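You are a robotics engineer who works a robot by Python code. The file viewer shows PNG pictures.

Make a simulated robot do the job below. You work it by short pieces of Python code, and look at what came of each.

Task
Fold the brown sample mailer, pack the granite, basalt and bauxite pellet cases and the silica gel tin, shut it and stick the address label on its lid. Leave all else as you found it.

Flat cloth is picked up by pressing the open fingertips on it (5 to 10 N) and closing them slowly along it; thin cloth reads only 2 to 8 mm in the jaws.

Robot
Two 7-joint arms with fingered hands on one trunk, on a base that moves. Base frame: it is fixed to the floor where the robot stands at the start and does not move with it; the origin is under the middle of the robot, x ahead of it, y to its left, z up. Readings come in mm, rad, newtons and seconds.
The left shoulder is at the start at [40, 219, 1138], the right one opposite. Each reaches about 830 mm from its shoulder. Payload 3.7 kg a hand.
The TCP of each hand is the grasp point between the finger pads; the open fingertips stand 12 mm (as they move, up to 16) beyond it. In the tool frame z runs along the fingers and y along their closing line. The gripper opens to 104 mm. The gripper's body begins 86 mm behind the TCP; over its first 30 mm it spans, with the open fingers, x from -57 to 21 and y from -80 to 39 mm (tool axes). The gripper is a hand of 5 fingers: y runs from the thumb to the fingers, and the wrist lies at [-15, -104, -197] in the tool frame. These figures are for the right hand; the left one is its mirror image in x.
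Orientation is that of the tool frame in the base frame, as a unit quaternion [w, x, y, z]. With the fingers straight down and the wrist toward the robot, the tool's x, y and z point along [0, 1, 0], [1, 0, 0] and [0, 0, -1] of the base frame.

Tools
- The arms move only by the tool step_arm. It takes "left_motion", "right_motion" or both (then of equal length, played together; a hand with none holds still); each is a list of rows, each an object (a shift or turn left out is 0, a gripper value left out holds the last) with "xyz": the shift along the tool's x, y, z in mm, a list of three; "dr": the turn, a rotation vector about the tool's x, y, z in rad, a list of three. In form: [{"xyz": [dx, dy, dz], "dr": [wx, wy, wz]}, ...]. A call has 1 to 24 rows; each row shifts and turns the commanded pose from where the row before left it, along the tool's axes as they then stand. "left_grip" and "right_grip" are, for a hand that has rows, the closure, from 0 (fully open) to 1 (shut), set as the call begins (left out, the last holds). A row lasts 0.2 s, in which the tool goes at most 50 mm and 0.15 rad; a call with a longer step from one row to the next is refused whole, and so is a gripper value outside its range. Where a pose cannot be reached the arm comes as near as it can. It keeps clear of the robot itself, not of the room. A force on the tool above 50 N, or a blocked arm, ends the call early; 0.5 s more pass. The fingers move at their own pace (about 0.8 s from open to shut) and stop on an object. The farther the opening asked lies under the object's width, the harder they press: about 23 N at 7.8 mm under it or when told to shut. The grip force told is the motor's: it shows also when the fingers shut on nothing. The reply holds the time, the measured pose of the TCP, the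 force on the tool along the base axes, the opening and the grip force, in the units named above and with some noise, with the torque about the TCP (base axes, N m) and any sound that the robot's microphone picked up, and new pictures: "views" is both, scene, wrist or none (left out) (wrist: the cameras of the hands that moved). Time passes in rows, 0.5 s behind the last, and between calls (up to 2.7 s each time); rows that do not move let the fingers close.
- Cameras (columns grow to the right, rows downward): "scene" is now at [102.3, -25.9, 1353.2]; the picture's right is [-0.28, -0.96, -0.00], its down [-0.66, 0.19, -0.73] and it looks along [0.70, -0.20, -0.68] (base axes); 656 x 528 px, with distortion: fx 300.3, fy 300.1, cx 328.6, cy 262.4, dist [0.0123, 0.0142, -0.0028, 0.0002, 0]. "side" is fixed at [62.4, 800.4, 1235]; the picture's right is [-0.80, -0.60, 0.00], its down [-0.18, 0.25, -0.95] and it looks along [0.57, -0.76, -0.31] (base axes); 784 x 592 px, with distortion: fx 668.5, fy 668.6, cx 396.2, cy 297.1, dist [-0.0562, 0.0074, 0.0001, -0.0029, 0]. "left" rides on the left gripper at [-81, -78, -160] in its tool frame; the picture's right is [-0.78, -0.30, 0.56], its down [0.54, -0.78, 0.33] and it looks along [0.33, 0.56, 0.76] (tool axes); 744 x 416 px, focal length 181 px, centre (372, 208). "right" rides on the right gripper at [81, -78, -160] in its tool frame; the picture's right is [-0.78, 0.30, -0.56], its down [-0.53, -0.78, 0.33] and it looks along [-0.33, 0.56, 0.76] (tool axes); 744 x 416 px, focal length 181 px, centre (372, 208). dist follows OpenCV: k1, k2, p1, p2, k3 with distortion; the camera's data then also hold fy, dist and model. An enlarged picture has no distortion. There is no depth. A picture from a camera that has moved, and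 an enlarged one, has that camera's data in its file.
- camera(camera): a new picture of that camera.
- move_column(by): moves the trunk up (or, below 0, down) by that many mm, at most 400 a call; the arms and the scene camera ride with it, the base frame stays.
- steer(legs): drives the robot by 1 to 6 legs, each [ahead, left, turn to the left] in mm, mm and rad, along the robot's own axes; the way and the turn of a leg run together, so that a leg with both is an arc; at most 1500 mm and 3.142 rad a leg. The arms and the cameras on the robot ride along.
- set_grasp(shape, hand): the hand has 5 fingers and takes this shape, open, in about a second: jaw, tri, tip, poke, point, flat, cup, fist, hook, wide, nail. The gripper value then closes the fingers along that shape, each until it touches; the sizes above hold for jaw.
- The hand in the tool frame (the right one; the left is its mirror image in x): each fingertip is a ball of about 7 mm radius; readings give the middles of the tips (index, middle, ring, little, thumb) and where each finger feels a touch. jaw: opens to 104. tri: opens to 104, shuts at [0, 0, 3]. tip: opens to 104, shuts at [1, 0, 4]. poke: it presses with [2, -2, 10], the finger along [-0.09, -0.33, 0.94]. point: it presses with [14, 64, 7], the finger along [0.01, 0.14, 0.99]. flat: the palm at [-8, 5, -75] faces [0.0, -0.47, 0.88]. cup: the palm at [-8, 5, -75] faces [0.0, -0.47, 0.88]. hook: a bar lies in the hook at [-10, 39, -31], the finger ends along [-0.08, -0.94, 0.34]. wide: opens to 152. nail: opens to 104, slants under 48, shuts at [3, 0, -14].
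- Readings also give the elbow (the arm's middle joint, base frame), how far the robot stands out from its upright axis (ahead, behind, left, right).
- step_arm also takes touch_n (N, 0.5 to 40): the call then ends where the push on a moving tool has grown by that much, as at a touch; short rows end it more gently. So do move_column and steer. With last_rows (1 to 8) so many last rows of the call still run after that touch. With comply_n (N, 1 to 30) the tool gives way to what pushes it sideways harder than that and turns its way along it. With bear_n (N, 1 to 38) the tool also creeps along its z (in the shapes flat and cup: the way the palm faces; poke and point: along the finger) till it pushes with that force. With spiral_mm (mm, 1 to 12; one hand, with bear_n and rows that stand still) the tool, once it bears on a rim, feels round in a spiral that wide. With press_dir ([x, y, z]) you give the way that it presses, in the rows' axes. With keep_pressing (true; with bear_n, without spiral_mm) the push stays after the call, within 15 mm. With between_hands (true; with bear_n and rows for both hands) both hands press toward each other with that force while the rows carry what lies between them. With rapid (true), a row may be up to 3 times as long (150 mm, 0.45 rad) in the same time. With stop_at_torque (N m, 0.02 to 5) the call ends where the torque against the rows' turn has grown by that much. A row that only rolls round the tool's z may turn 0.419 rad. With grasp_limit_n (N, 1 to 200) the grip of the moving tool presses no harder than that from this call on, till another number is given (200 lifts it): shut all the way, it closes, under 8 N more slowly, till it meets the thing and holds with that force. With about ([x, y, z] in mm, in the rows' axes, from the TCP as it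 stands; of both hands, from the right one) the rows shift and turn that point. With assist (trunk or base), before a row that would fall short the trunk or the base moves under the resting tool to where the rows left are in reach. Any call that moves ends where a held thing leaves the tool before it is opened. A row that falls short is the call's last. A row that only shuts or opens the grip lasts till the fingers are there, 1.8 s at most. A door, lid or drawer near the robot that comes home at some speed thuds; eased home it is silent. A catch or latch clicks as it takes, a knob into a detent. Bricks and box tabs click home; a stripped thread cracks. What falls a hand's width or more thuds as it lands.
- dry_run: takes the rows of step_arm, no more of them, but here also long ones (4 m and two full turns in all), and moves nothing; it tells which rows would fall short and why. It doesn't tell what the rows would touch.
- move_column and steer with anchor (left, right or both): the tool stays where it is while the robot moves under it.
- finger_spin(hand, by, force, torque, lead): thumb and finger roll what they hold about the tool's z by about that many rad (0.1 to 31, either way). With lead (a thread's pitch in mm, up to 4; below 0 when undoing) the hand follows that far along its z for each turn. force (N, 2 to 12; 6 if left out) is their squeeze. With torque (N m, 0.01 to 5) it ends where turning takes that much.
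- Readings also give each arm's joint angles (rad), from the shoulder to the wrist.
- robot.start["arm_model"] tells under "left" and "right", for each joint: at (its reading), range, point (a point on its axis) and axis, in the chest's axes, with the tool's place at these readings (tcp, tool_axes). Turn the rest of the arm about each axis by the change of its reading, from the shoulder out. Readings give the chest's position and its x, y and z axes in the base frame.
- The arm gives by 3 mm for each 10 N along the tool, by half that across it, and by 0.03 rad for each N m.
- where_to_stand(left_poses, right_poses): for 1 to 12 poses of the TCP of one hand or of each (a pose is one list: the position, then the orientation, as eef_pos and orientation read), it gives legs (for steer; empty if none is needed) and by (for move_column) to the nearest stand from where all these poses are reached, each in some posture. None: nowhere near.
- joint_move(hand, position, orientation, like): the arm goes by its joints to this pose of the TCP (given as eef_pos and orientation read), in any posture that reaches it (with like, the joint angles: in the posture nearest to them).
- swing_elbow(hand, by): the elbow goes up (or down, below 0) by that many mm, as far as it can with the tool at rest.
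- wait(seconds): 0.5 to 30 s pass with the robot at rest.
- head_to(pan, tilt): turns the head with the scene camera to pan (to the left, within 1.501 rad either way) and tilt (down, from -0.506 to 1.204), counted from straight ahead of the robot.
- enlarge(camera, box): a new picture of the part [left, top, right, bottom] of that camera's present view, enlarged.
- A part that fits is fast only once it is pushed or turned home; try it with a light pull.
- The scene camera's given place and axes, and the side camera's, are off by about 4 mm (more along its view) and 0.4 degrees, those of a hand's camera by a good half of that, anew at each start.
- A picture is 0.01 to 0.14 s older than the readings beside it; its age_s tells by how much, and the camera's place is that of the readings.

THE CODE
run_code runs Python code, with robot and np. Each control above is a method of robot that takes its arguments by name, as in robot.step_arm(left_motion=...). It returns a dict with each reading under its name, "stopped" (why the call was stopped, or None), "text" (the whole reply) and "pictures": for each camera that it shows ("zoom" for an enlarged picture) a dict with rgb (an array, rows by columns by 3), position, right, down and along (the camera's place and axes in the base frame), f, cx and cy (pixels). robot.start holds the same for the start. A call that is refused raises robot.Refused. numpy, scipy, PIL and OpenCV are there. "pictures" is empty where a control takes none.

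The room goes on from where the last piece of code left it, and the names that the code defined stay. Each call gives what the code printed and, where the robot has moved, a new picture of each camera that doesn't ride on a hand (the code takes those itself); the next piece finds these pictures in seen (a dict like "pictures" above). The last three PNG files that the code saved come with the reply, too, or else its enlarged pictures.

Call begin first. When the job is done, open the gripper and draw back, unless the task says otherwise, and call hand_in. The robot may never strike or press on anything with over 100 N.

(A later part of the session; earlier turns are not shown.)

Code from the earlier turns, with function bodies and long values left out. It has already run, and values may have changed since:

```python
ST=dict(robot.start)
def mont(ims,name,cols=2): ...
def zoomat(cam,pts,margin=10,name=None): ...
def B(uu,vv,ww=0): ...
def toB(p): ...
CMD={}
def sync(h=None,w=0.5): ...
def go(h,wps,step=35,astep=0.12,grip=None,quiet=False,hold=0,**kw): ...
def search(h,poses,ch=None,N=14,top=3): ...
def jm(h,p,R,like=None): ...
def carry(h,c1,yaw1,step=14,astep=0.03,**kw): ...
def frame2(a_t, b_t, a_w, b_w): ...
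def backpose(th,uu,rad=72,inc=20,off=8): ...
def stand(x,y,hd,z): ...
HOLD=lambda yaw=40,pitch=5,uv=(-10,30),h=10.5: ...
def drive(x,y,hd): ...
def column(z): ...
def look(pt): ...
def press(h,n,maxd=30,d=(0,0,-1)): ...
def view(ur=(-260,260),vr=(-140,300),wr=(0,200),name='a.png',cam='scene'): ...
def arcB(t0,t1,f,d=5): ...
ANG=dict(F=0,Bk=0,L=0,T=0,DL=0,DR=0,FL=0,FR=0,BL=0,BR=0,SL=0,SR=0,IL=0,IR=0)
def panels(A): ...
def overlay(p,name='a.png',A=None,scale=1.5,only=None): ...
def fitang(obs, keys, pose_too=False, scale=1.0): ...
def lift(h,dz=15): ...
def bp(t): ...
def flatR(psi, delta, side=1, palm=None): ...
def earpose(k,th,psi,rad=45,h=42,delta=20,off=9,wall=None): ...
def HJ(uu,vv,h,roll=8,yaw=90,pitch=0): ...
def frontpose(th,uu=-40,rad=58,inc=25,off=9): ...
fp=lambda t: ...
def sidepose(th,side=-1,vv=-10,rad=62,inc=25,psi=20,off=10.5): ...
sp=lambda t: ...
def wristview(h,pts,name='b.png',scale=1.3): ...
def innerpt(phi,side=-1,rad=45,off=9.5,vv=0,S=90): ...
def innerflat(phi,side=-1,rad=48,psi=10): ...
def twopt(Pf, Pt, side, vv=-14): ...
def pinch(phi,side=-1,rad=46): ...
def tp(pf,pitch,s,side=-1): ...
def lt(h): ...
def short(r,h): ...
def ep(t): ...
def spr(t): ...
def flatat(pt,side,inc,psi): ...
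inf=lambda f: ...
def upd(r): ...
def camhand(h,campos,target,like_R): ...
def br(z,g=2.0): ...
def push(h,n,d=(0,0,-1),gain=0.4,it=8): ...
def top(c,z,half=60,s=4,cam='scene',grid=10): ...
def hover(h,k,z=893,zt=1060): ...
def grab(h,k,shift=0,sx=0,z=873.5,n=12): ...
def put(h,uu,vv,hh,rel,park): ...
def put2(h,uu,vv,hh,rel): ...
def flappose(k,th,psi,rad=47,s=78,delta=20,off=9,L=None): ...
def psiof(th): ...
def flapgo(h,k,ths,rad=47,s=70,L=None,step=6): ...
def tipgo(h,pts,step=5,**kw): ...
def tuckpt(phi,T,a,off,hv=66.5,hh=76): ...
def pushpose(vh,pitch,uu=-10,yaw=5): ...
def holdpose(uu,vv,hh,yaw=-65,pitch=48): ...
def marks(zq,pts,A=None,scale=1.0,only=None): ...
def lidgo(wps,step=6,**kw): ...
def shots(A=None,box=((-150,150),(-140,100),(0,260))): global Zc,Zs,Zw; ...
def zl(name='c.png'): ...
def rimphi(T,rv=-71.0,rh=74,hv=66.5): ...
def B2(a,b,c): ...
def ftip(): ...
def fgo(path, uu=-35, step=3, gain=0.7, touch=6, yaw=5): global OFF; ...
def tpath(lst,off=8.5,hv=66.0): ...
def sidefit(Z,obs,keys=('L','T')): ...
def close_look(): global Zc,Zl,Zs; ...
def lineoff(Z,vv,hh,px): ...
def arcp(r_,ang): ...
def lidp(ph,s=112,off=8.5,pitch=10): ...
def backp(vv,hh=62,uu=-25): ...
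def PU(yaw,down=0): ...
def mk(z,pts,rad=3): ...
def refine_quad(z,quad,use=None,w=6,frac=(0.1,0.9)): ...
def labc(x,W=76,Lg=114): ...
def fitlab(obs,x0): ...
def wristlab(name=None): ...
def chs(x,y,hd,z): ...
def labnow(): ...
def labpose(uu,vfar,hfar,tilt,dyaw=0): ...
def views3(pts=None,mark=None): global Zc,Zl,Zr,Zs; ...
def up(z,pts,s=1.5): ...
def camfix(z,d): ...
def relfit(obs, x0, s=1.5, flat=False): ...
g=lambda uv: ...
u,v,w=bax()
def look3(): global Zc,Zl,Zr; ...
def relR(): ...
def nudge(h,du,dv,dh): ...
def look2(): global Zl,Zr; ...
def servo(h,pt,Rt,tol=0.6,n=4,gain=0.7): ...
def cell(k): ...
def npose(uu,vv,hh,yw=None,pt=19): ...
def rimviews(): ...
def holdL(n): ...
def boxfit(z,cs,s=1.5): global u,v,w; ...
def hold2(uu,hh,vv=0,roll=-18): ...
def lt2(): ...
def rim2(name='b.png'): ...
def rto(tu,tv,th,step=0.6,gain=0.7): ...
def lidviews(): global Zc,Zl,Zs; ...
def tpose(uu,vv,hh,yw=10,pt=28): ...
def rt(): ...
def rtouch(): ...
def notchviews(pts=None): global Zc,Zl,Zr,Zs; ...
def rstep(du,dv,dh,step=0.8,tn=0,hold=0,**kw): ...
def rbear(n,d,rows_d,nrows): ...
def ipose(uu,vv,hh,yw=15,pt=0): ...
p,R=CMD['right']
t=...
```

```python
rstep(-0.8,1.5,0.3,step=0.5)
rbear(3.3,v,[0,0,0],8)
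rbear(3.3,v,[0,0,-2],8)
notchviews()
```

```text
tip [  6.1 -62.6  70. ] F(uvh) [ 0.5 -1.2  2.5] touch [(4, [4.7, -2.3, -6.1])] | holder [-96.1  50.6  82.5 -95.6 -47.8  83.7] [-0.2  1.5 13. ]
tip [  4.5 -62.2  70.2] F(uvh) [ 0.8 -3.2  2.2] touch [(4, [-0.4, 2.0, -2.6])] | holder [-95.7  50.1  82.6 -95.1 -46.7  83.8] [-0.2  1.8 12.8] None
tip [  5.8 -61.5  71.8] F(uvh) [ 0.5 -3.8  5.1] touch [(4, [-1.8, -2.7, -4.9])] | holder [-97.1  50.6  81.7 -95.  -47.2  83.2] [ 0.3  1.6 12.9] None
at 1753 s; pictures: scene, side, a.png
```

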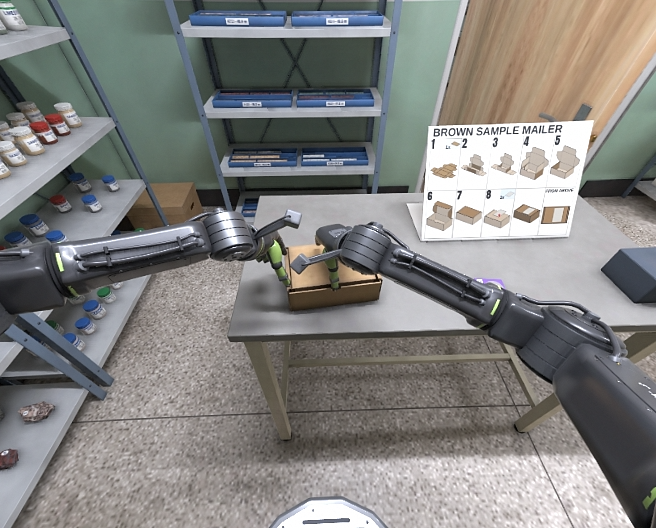

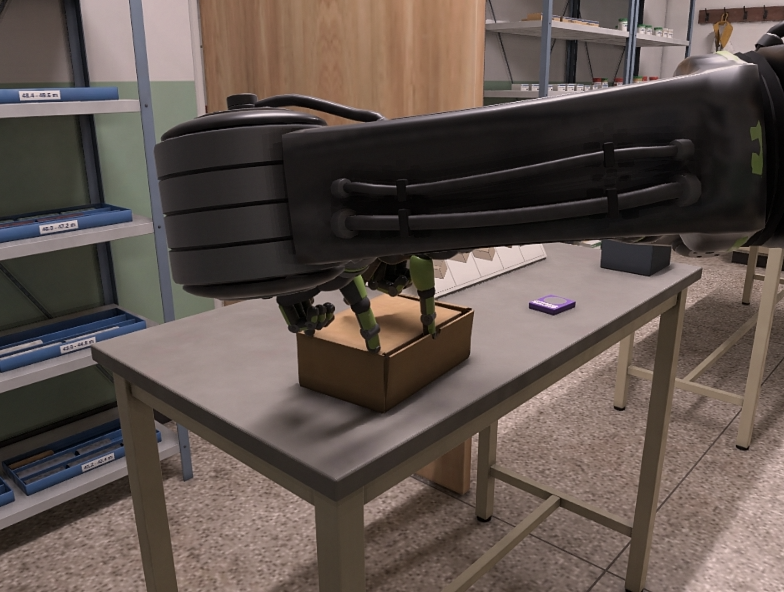

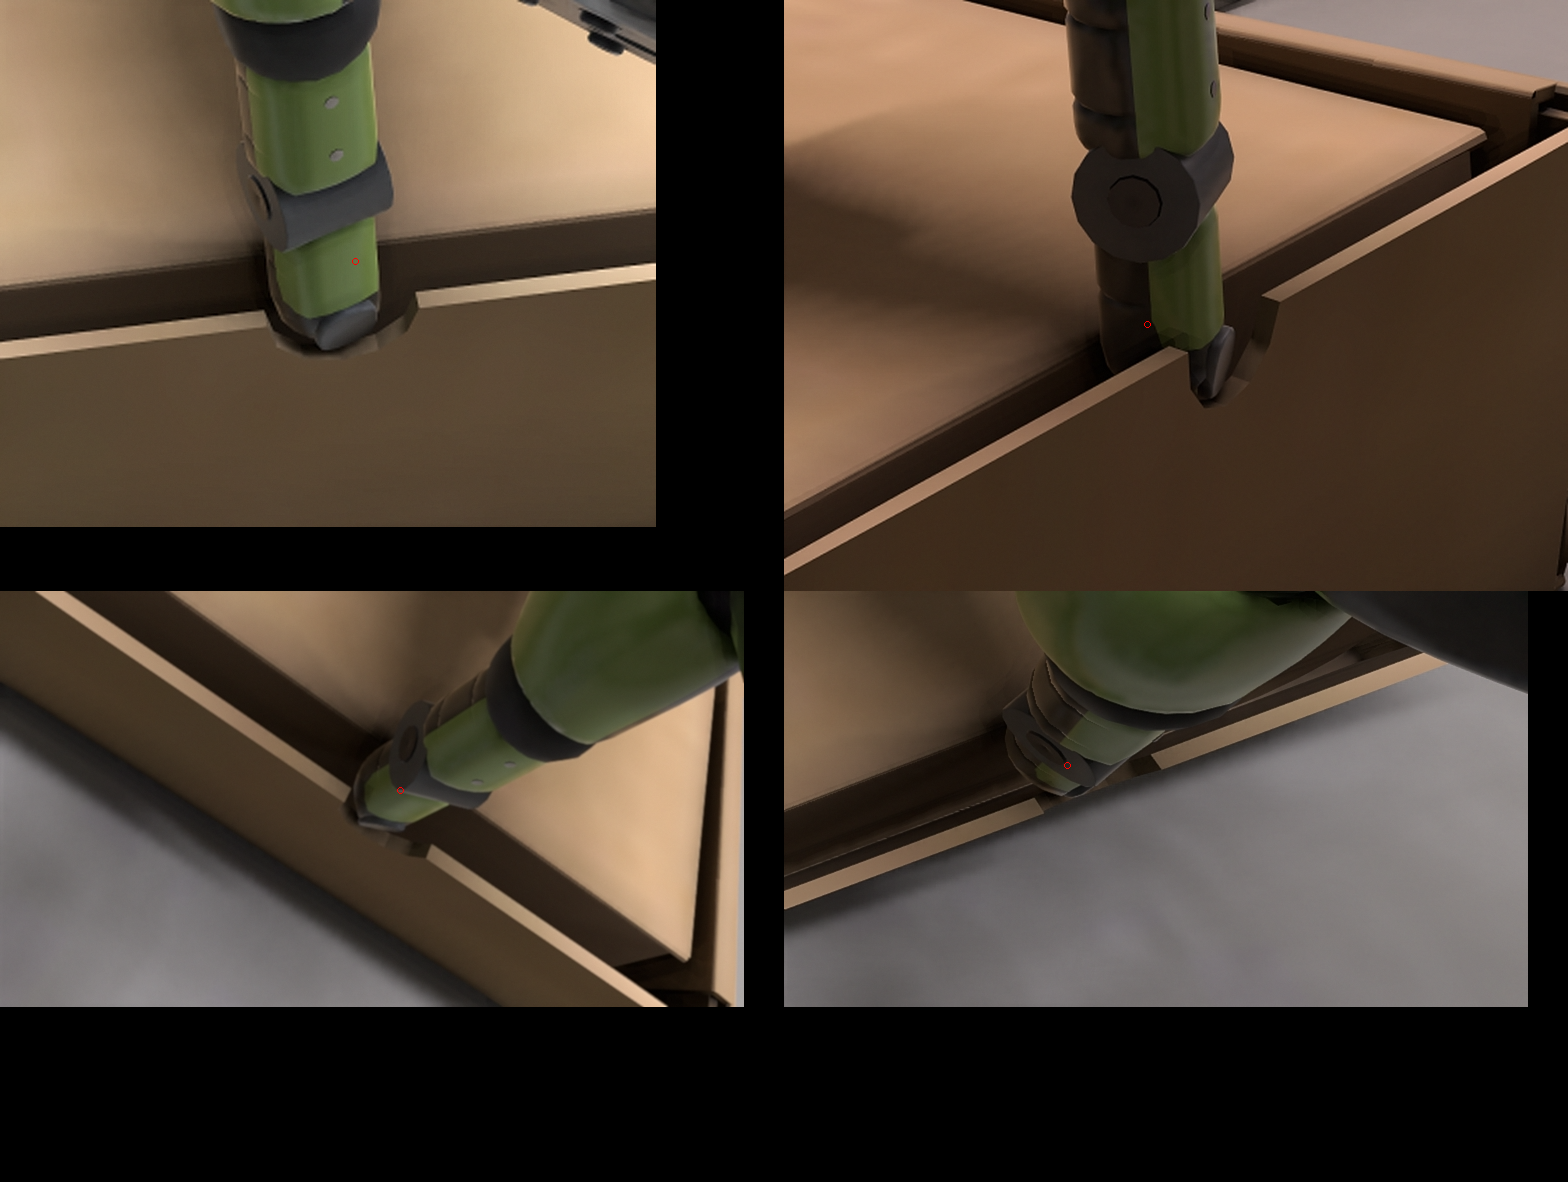

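```python
for k in range(4):
    rbear(3.9,v,[0,0,2],5)
notchviews()
```

```text
tip [  5.4 -59.4  70.9] F(uvh) [ 1.1 -3.4  1.2] touch [(4, [0.3, 5.0, -2.9])] | holder [-96.9  51.1  82.  -96.2 -47.1  82.3] [ 0.5  2.1 12.6] None
tip [  2.7 -57.8  73.6] F(uvh) [ 0.1 -2.5  0.8] touch [(4, [0.9, 4.7, -2.4])] | holder [-96.7  51.1  82.  -96.2 -47.1  82.5] [ 0.3  1.3 12.7] None
tip [  4.  -55.7  75.3] F(uvh) [-0.2 -1.9  1.1] touch [(4, [0.2, 3.8, -4.5])] | holder [-95.5  52.6  80.6 -95.4 -45.7  82.3] [ 0.7  1.6 11.9] None
tip [  4.4 -52.   77.4] F(uvh) [-0.5 -0.1  1.2] touch [(4, [-0.3, 0.4, -6.1])] | holder [-96.1  51.5  82.  -95.1 -45.9  82.6] [ 0.6  1.5 11.8] None
at 1765 s; pictures: scene, side, a.png
```

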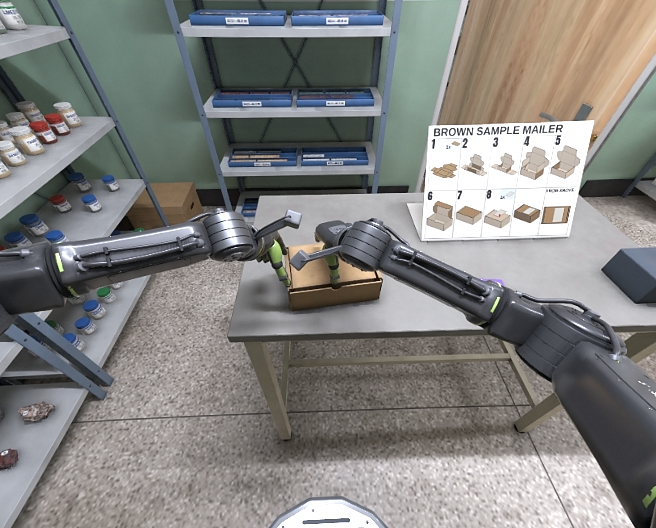

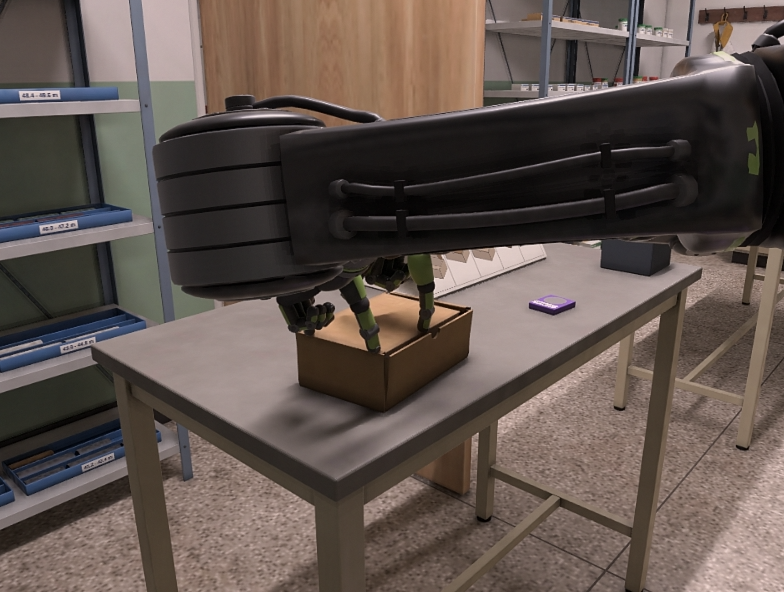

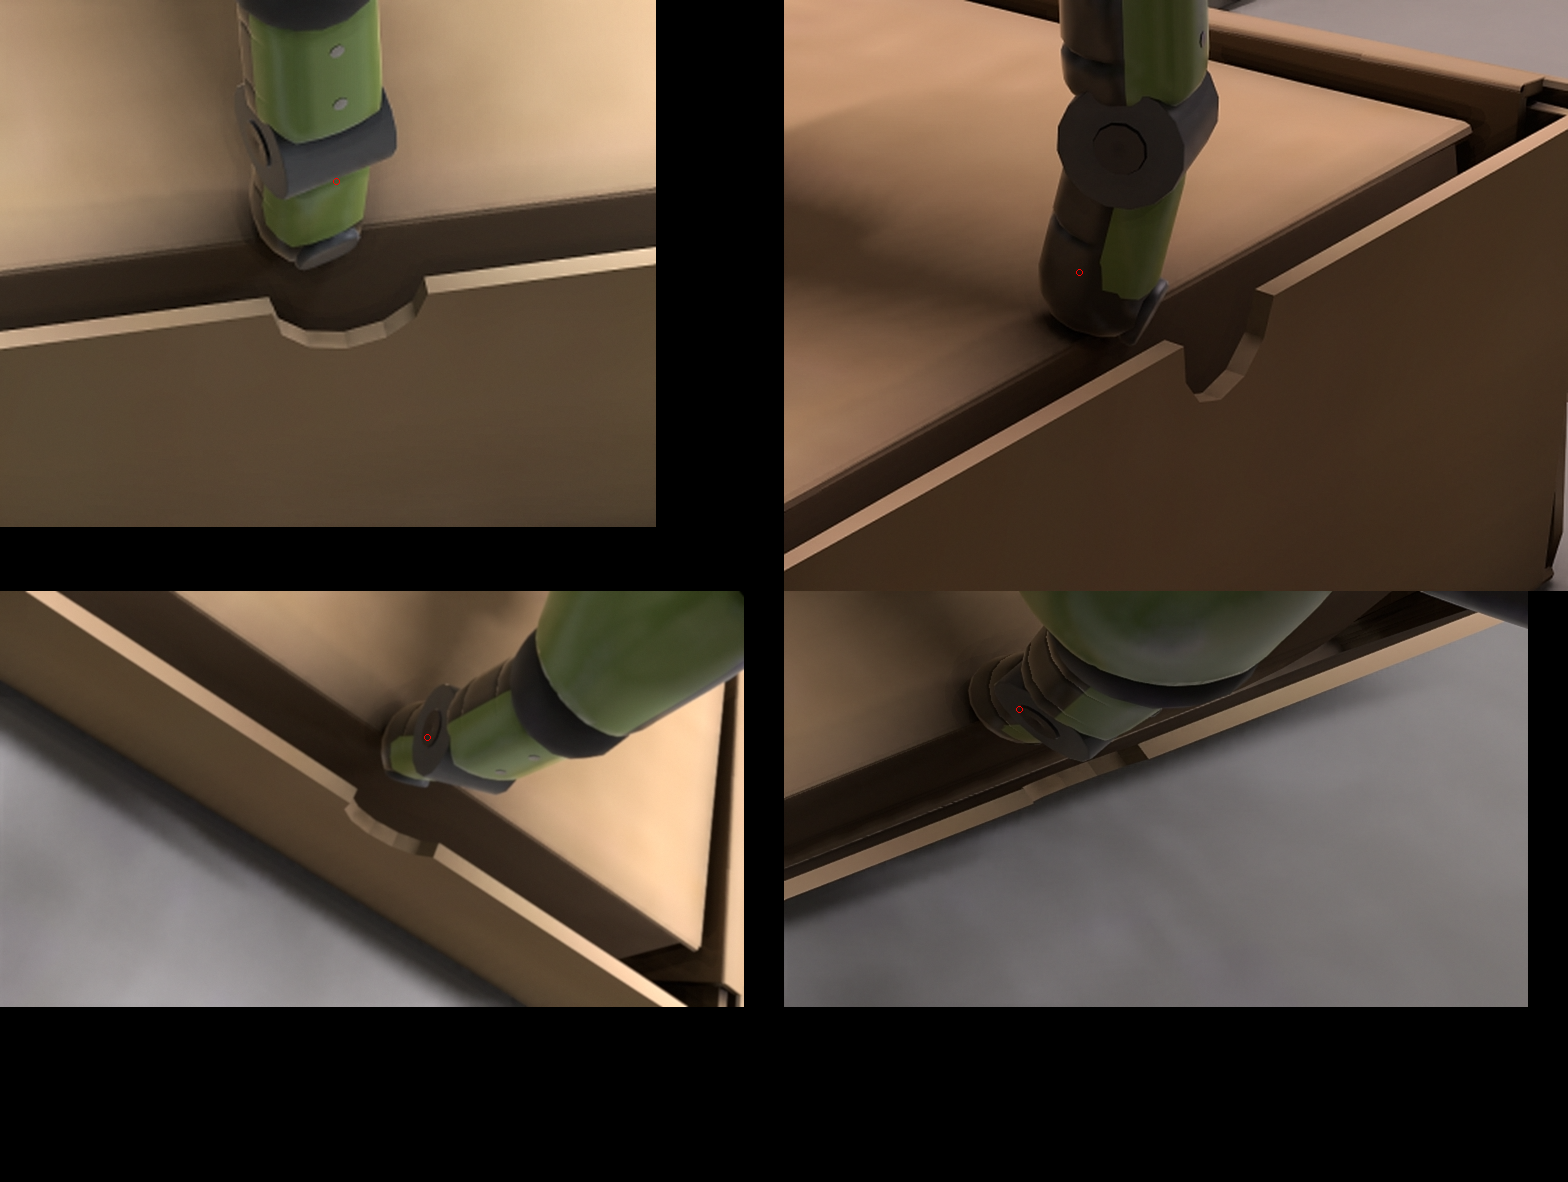

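```python
sync('right',0); p,R=CMD['right']
go('right',(p+[0,0,25],R),step=6,quiet=True)
go('right',[tpose(170,-90,170,yw=25,pt=15)],step=20,quiet=True); sync('right')
pts=[B(a,b,c) for a in(-120,120) for b in(-80,90) for c in(0,80)]
Zs=zoomat('scene',pts,4); overlay(Zs,'a.png',only=['F','Bk','L'])
Zl=zoomat('left',[B(a,b,76) for a in(-105,105) for b in(-78,-40)],3); up(Zl,[]).save('b.png')
Zc=zoomat('side',pts,2); overlay(Zc,'c.png',only=['F','Bk','L'])
```

```text
at 1772 s; pictures: scene, side, a.png, b.png, c.png
```

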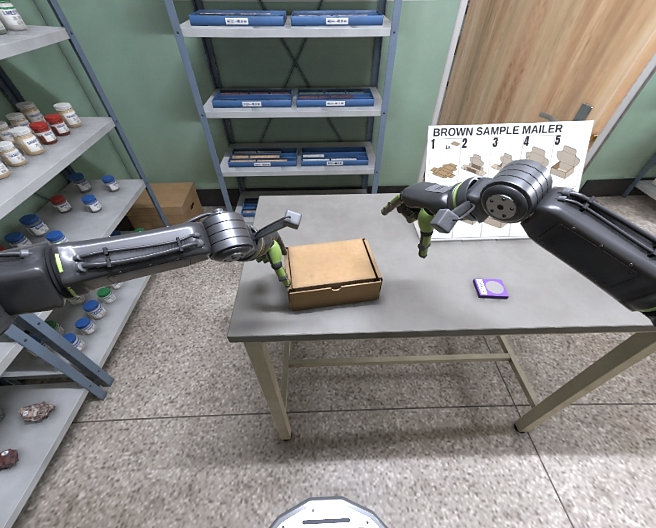

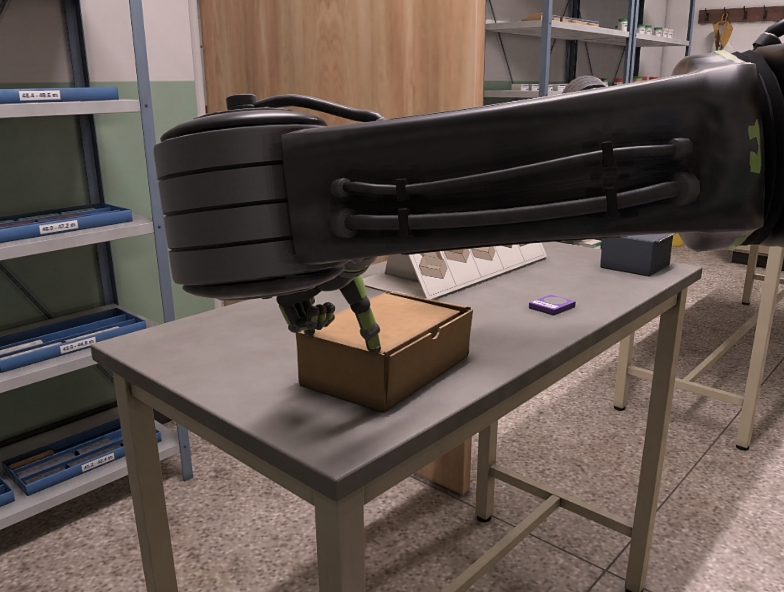

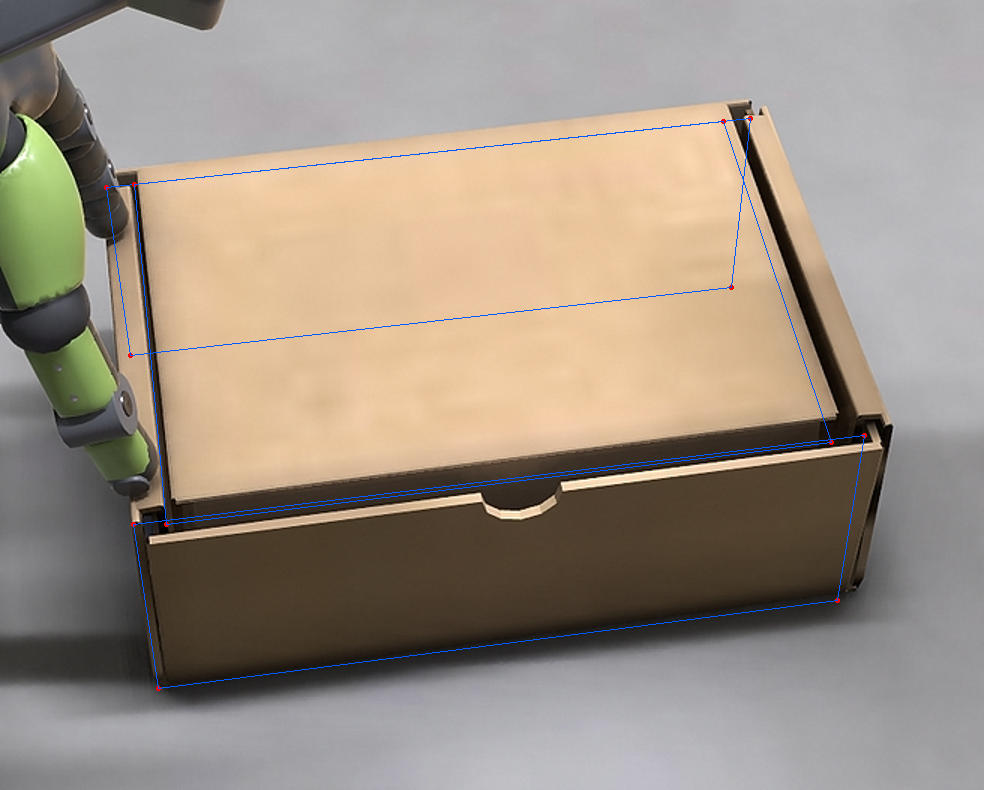

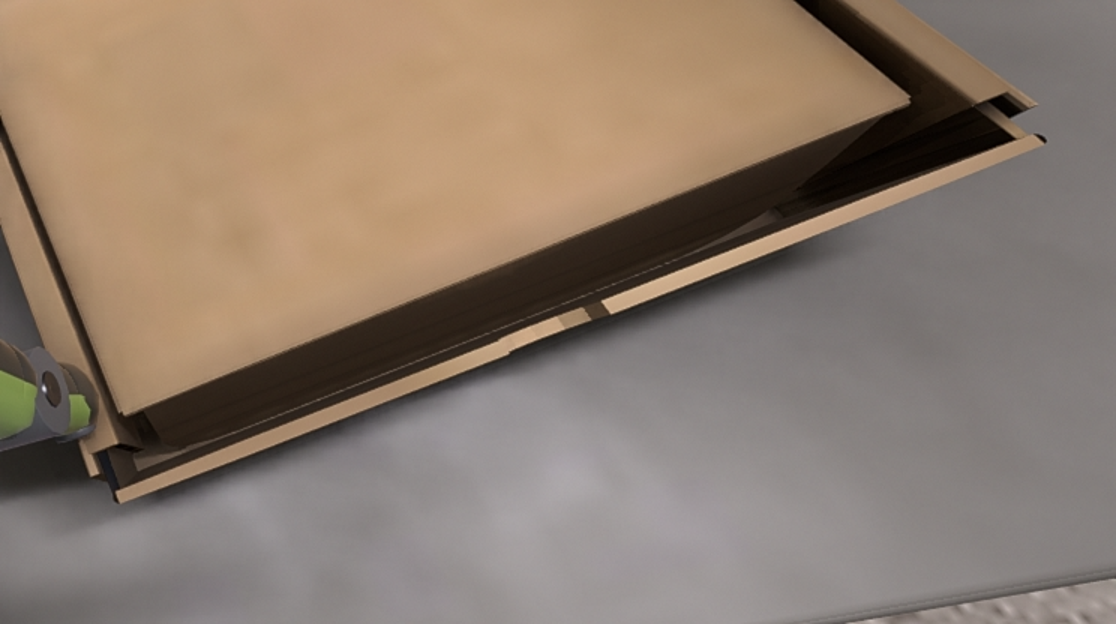

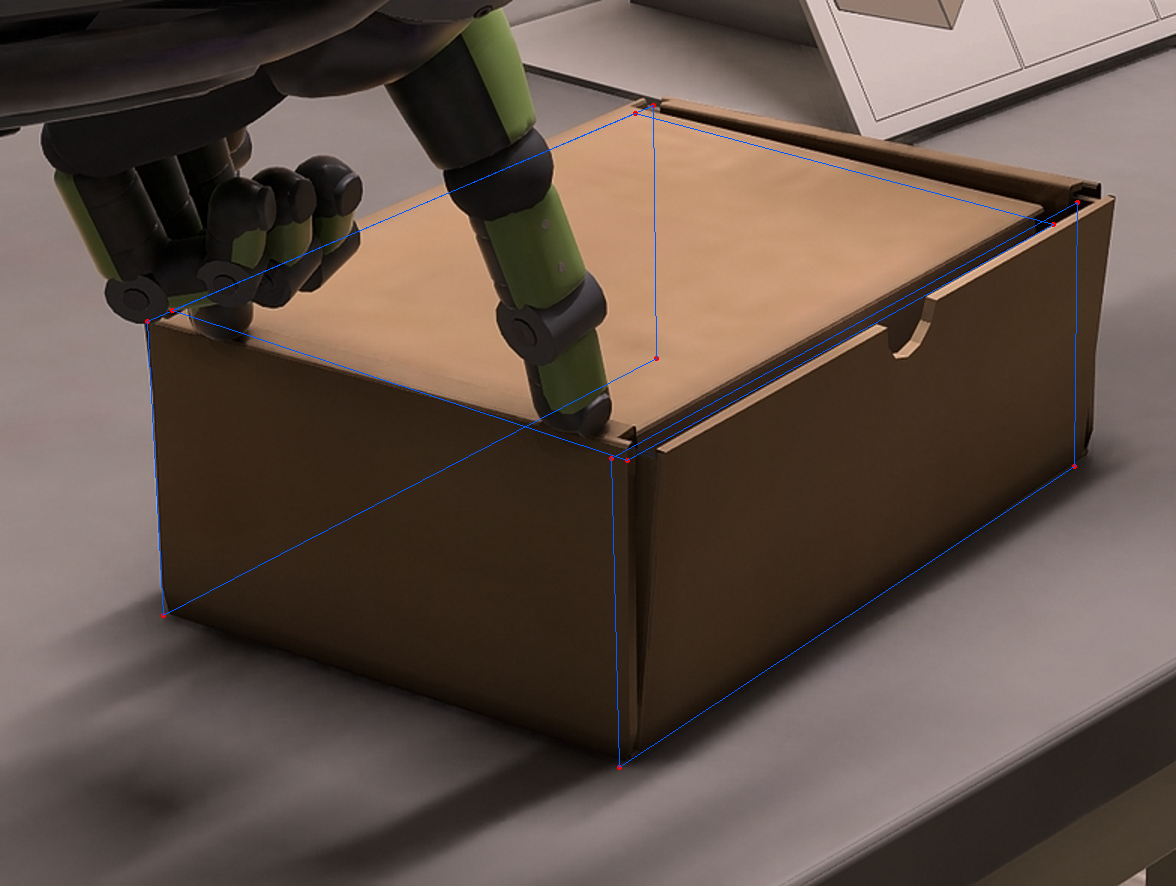

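```python
boxfit(Zs,{'FL':(134,523),'FR':(892,426),'BR':(765,107)})
fitang([(Zs,(150,540),'F',1),(Zs,(880,445),'F',2),(Zs,(172,503),'L',1),(Zs,(837,415),'L',2),(Zs,(727,106),'L',3),(Zs,(751,103),'Bk',2)],['F','Bk','L'],scale=1.5)
P=panels(ANG); print({k:np.round(toB(P[k][1]),1) for k in('F','Bk','L')})
print(lt2())
```

```text
[ 2.6 -2.9  0.8] [-2.7  0.8  2.  -2.   0.9  0.4] {'c': array([572.419, 142.603, 860.   ]), 'yaw': np.float64(2.8292416565463903)}
{'F': 85.4, 'Bk': 86.8, 'L': 94.6} res [ 0.2  0.6  1.5 -1.2  4.2 -0.5  1.2  0.2 -1.6 -0.  -0.2 -0.1] 
{'F': array([-100.5,  -72.2,   73.8]), 'Bk': array([-100.5,   70.7,   75.9]), 'L': array([-92. , -59.3,  72.7])}
[[-97.3  50.5  80.9]
 [-99.2 -47.6  82.5]]
at 1772 s; pictures: none, as the robot has not moved
```

```python
def rehold(n=14,uu=-99.0):
    sync('left',0); p,R=CMD['left']
    go('left',(p+[0,0,20],R),step=4,quiet=True); sync('left')
    go('left',[hold2(uu,91)],step=3,astep=0.03,quiet=True); sync('left')
    e=np.array([uu+3,0.5])-lt2().mean(0)[:2]; p,R=CMD['left']
    go('left',(p+e[0]*u+e[1]*v,R),step=2,quiet=True); p,R=CMD['left']
    go('left',(p+[0,0,-13],R),step=1,touch_n=2,quiet=True)
    holdL(n); upd(robot.wait(seconds=1.5)); print(lt2().ravel(),ST['left_mean force'],ST.get('left_touch'))
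rehold()
sync('right')
go('right',[tpose(60,-80,130,pt=15),tpose(1,-65,92,pt=15)],step=15,quiet=True); sync('right')
t=rt(); rstep(4.5-t[0],-65-t[1],74-t[2],step=2)
t=rt(); rstep(4.5-t[0],3,73.5-t[2],step=0.7)
d35=np.cos(np.radians(35))*v-np.sin(np.radians(35))*w
rbear(3,d35,[0,0,0],6)
rbear(6,d35,[0,0,0],6)
def gapview():
    global Zs,Zl,Zc
    pts=[B(a,b,c) for a in(-120,120) for b in(-80,90) for c in(0,80)]
    Zs=zoomat('scene',pts,4); Zc=zoomat('side',pts,2)
    mont([overlay(Zs,None,only=['F','Bk','L'],scale=1.0),overlay(Zc,None,only=['F','Bk','L'],scale=1.0)],'b.png')
notchviews(); gapview()
```

```text
L p=[565.7 242.  958.2] F=[-0.6 -0.1  0.7] gap=83.4 gf=0.0 |  
     err [-3.4 -0.1 -7.1] 0.2
L p=[568.8 238.4 948.1] F=[0.  1.2 1.1] gap=83.4 gf=0.0 |  left_touch: [[4.1, 51.8, 10.5], -, -, -, -] / stopped in row 8 (left hand): the force on the tool changed by as much as was asked; the commanded pose now lies on the row's line, as far along as the tool got
     err [ 0.5 -1.2  7. ] 0.0
holder [-92.9  50.2  83.3] [-0.46, 1.59, 12.0]
[-93.4  50.4  83.5 -93.6 -48.5  84.7] [-1.52, 1.88, 14.04] [[4.5, 54.1, 9.3], None, None, None, [4.9, -55.2, 10.3]]
tip [  4.7 -64.4  74.2] F(uvh) [ 0.1 -0.2  0.1] touch None | holder [-94.3  51.6  83.2 -94.5 -47.4  84.6] [-0.9  1.2 14.2]
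tip [  4.6 -61.7  74.7] F(uvh) [ 0.1 -0.2 -0. ] touch None | holder [-93.8  51.6  83.  -94.9 -48.1  84.3] [-1.1  0.8 14.1]
tip [  4.5 -61.4  73.7] F(uvh) [ 0.6 -1.3  1.4] touch [(4, [-0.2, 6.8, -4.5])] | holder [-94.   51.5  83.  -95.  -47.1  84.9] [-0.8  1.  13.4] None
tip [  3. -59.  73.] F(uvh) [ 2.5 -4.3  2.1] touch [(4, [-0.0, 5.7, -3.9])] | holder [-93.3  50.   82.8 -95.1 -47.3  84.5] [ 0.2  1.6 13. ] None
at 1801 s; pictures: scene, side, a.png, b.png
```

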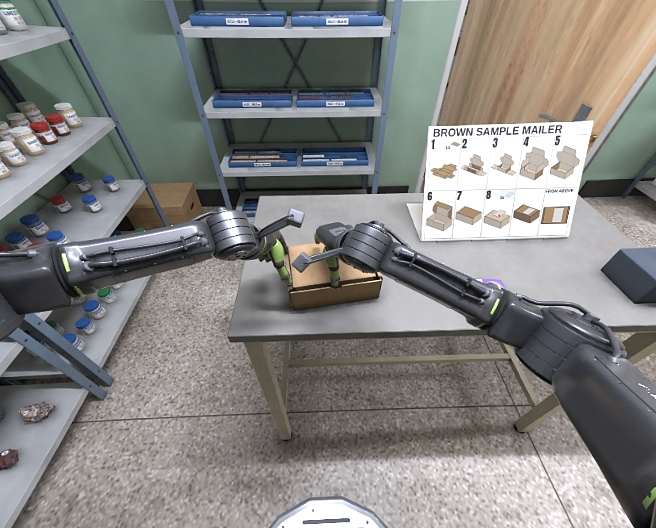

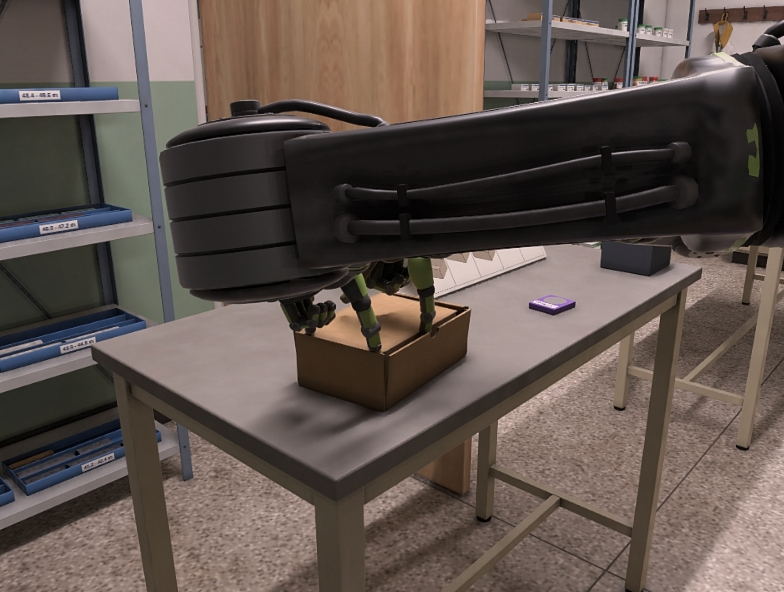

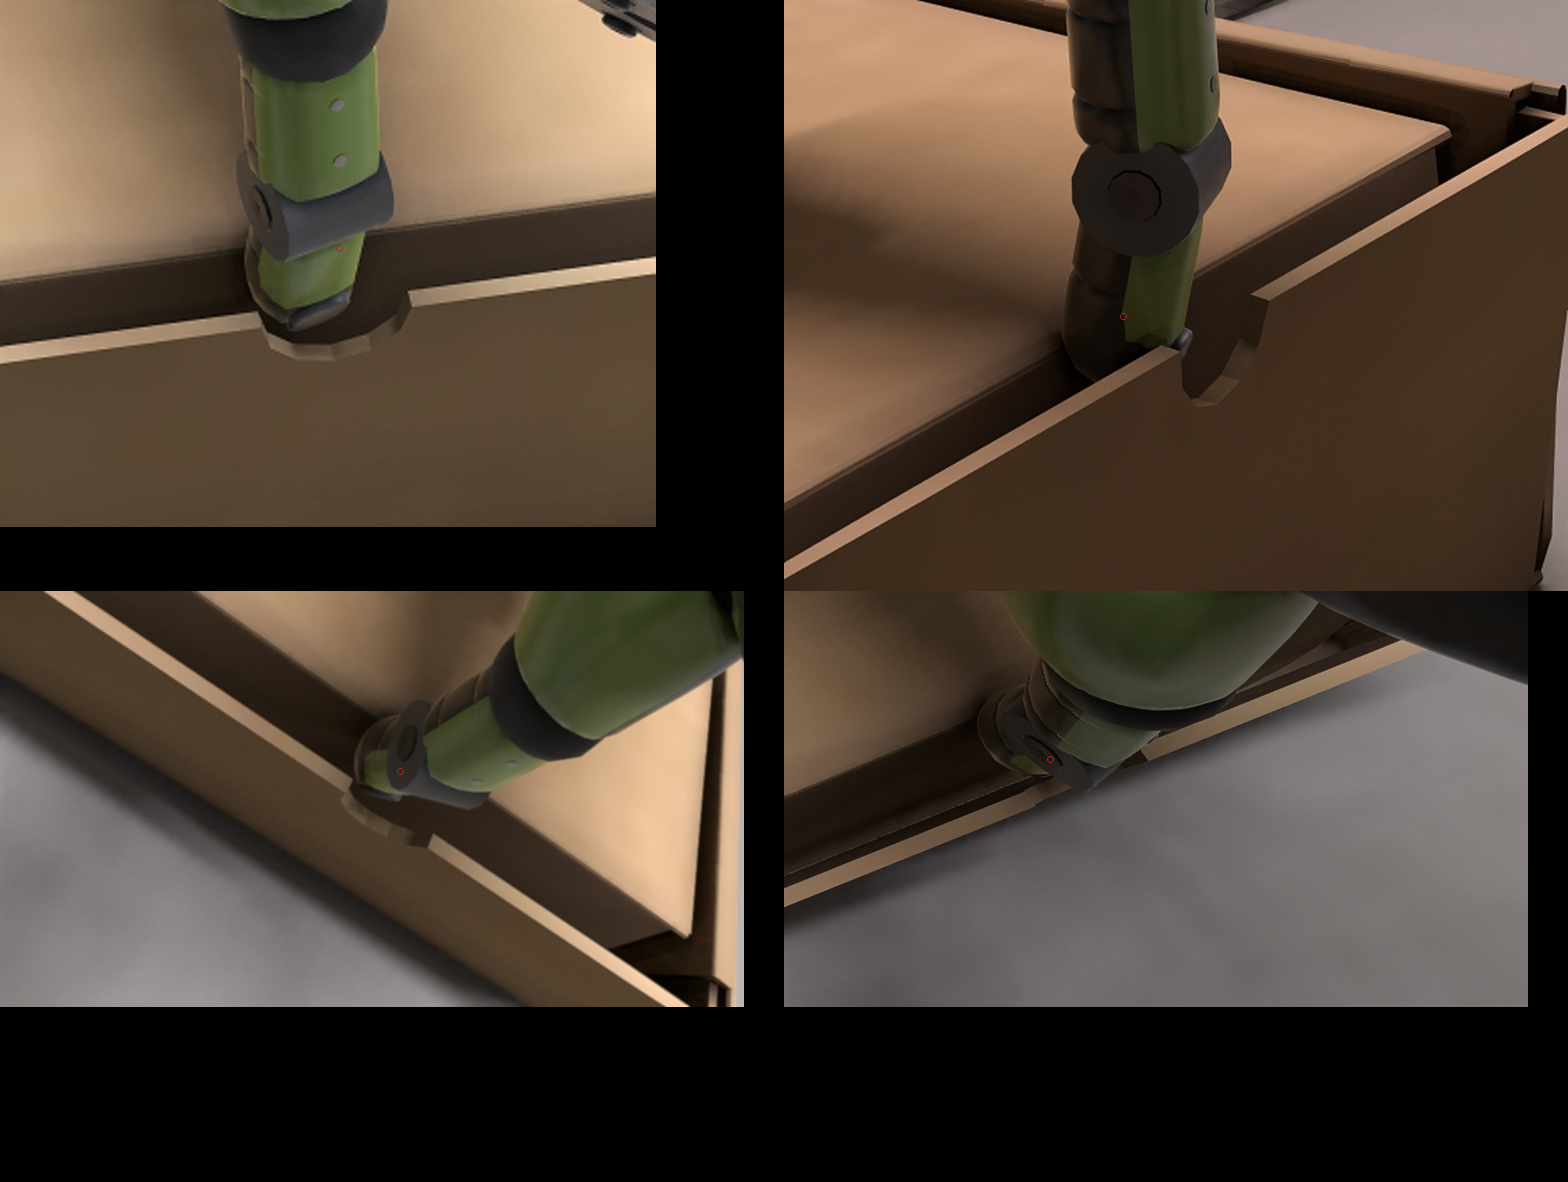

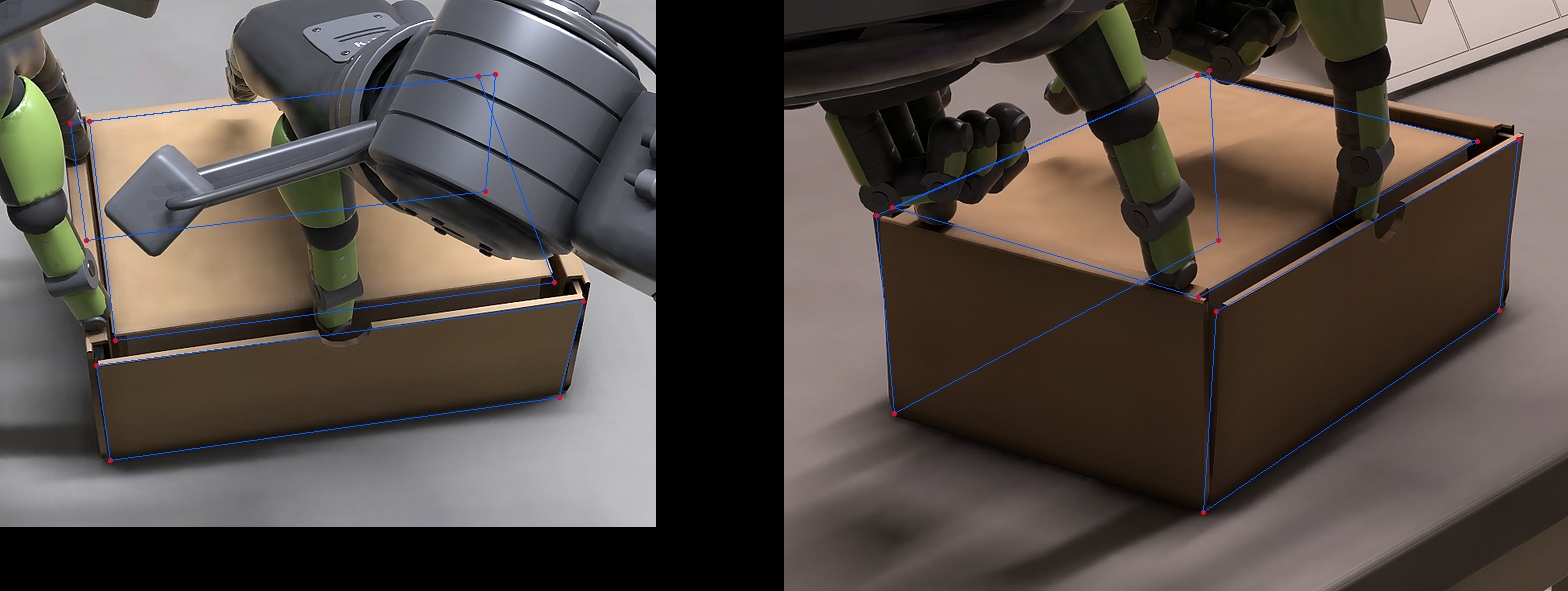

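```python
rstep(2.5,0,0,step=0.6)
for k in range(7):
    F=np.array(ST['right_mean force'])
    if F[2]>7: break
    rstep(float(np.clip(0.35*(F@u),-1,1)),float(np.clip(0.4*(F@v+3.2),-1,1)),-1.6,step=0.6)
notchviews(); gapview()
```

```text
tip [  4.4 -55.   70.1] F(uvh) [-1.  -2.1  1.2] touch [(4, [-0.1, 4.6, -2.7])] | holder [-93.6  50.6  82.7 -95.5 -46.7  83.3] [-0.4  1.4 13.2]
tip [  6.3 -54.6  70.9] F(uvh) [ 0.6 -2.4  1.9] touch [(4, [-1.1, 4.9, -2.4])] | holder [-94.1  50.4  82.2 -93.7 -46.8  83.5] [ 0.4  0.6 13.3]
tip [  4.5 -54.9  68.9] F(uvh) [ 0.5 -2.6  2.4] touch [(4, [-0.2, 5.6, -1.2])] | holder [-94.1  50.4  82.3 -95.1 -47.5  83. ] [ 0.4  0.8 13.6]
tip [  5.3 -55.5  67.7] F(uvh) [ 0.5 -2.8  2.9] touch [(4, [-0.5, 3.0, -0.9])] | holder [-94.4  50.4  82.4 -96.1 -46.9  82.6] [ 1.1  1.2 14.1]
tip [  5.1 -55.1  67. ] F(uvh) [ 0.3 -3.6  3.9] touch [(4, [-1.5, -0.2, -0.3])] | holder [-94.1  50.7  82.4 -96.1 -46.6  82.6] [ 2.1  1.  13.6]
tip [  6.  -54.1  67.8] F(uvh) [-0.9 -1.9  5. ] touch [(4, [-1.5, 0.2, -0.3])] | holder [-94.8  50.9  82.3 -96.3 -47.1  82.1] [ 1.7  1.1 13.9]
tip [  7.2 -53.6  66.4] F(uvh) [-0.4 -2.2  8.2] touch [(4, [-2.5, -0.8, -0.1])] | holder [-94.8  50.8  82.5 -96.1 -47.2  82.1] [ 1.5  0.8 13.2]
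at 1821 s; pictures: scene, side, a.png, b.png
```

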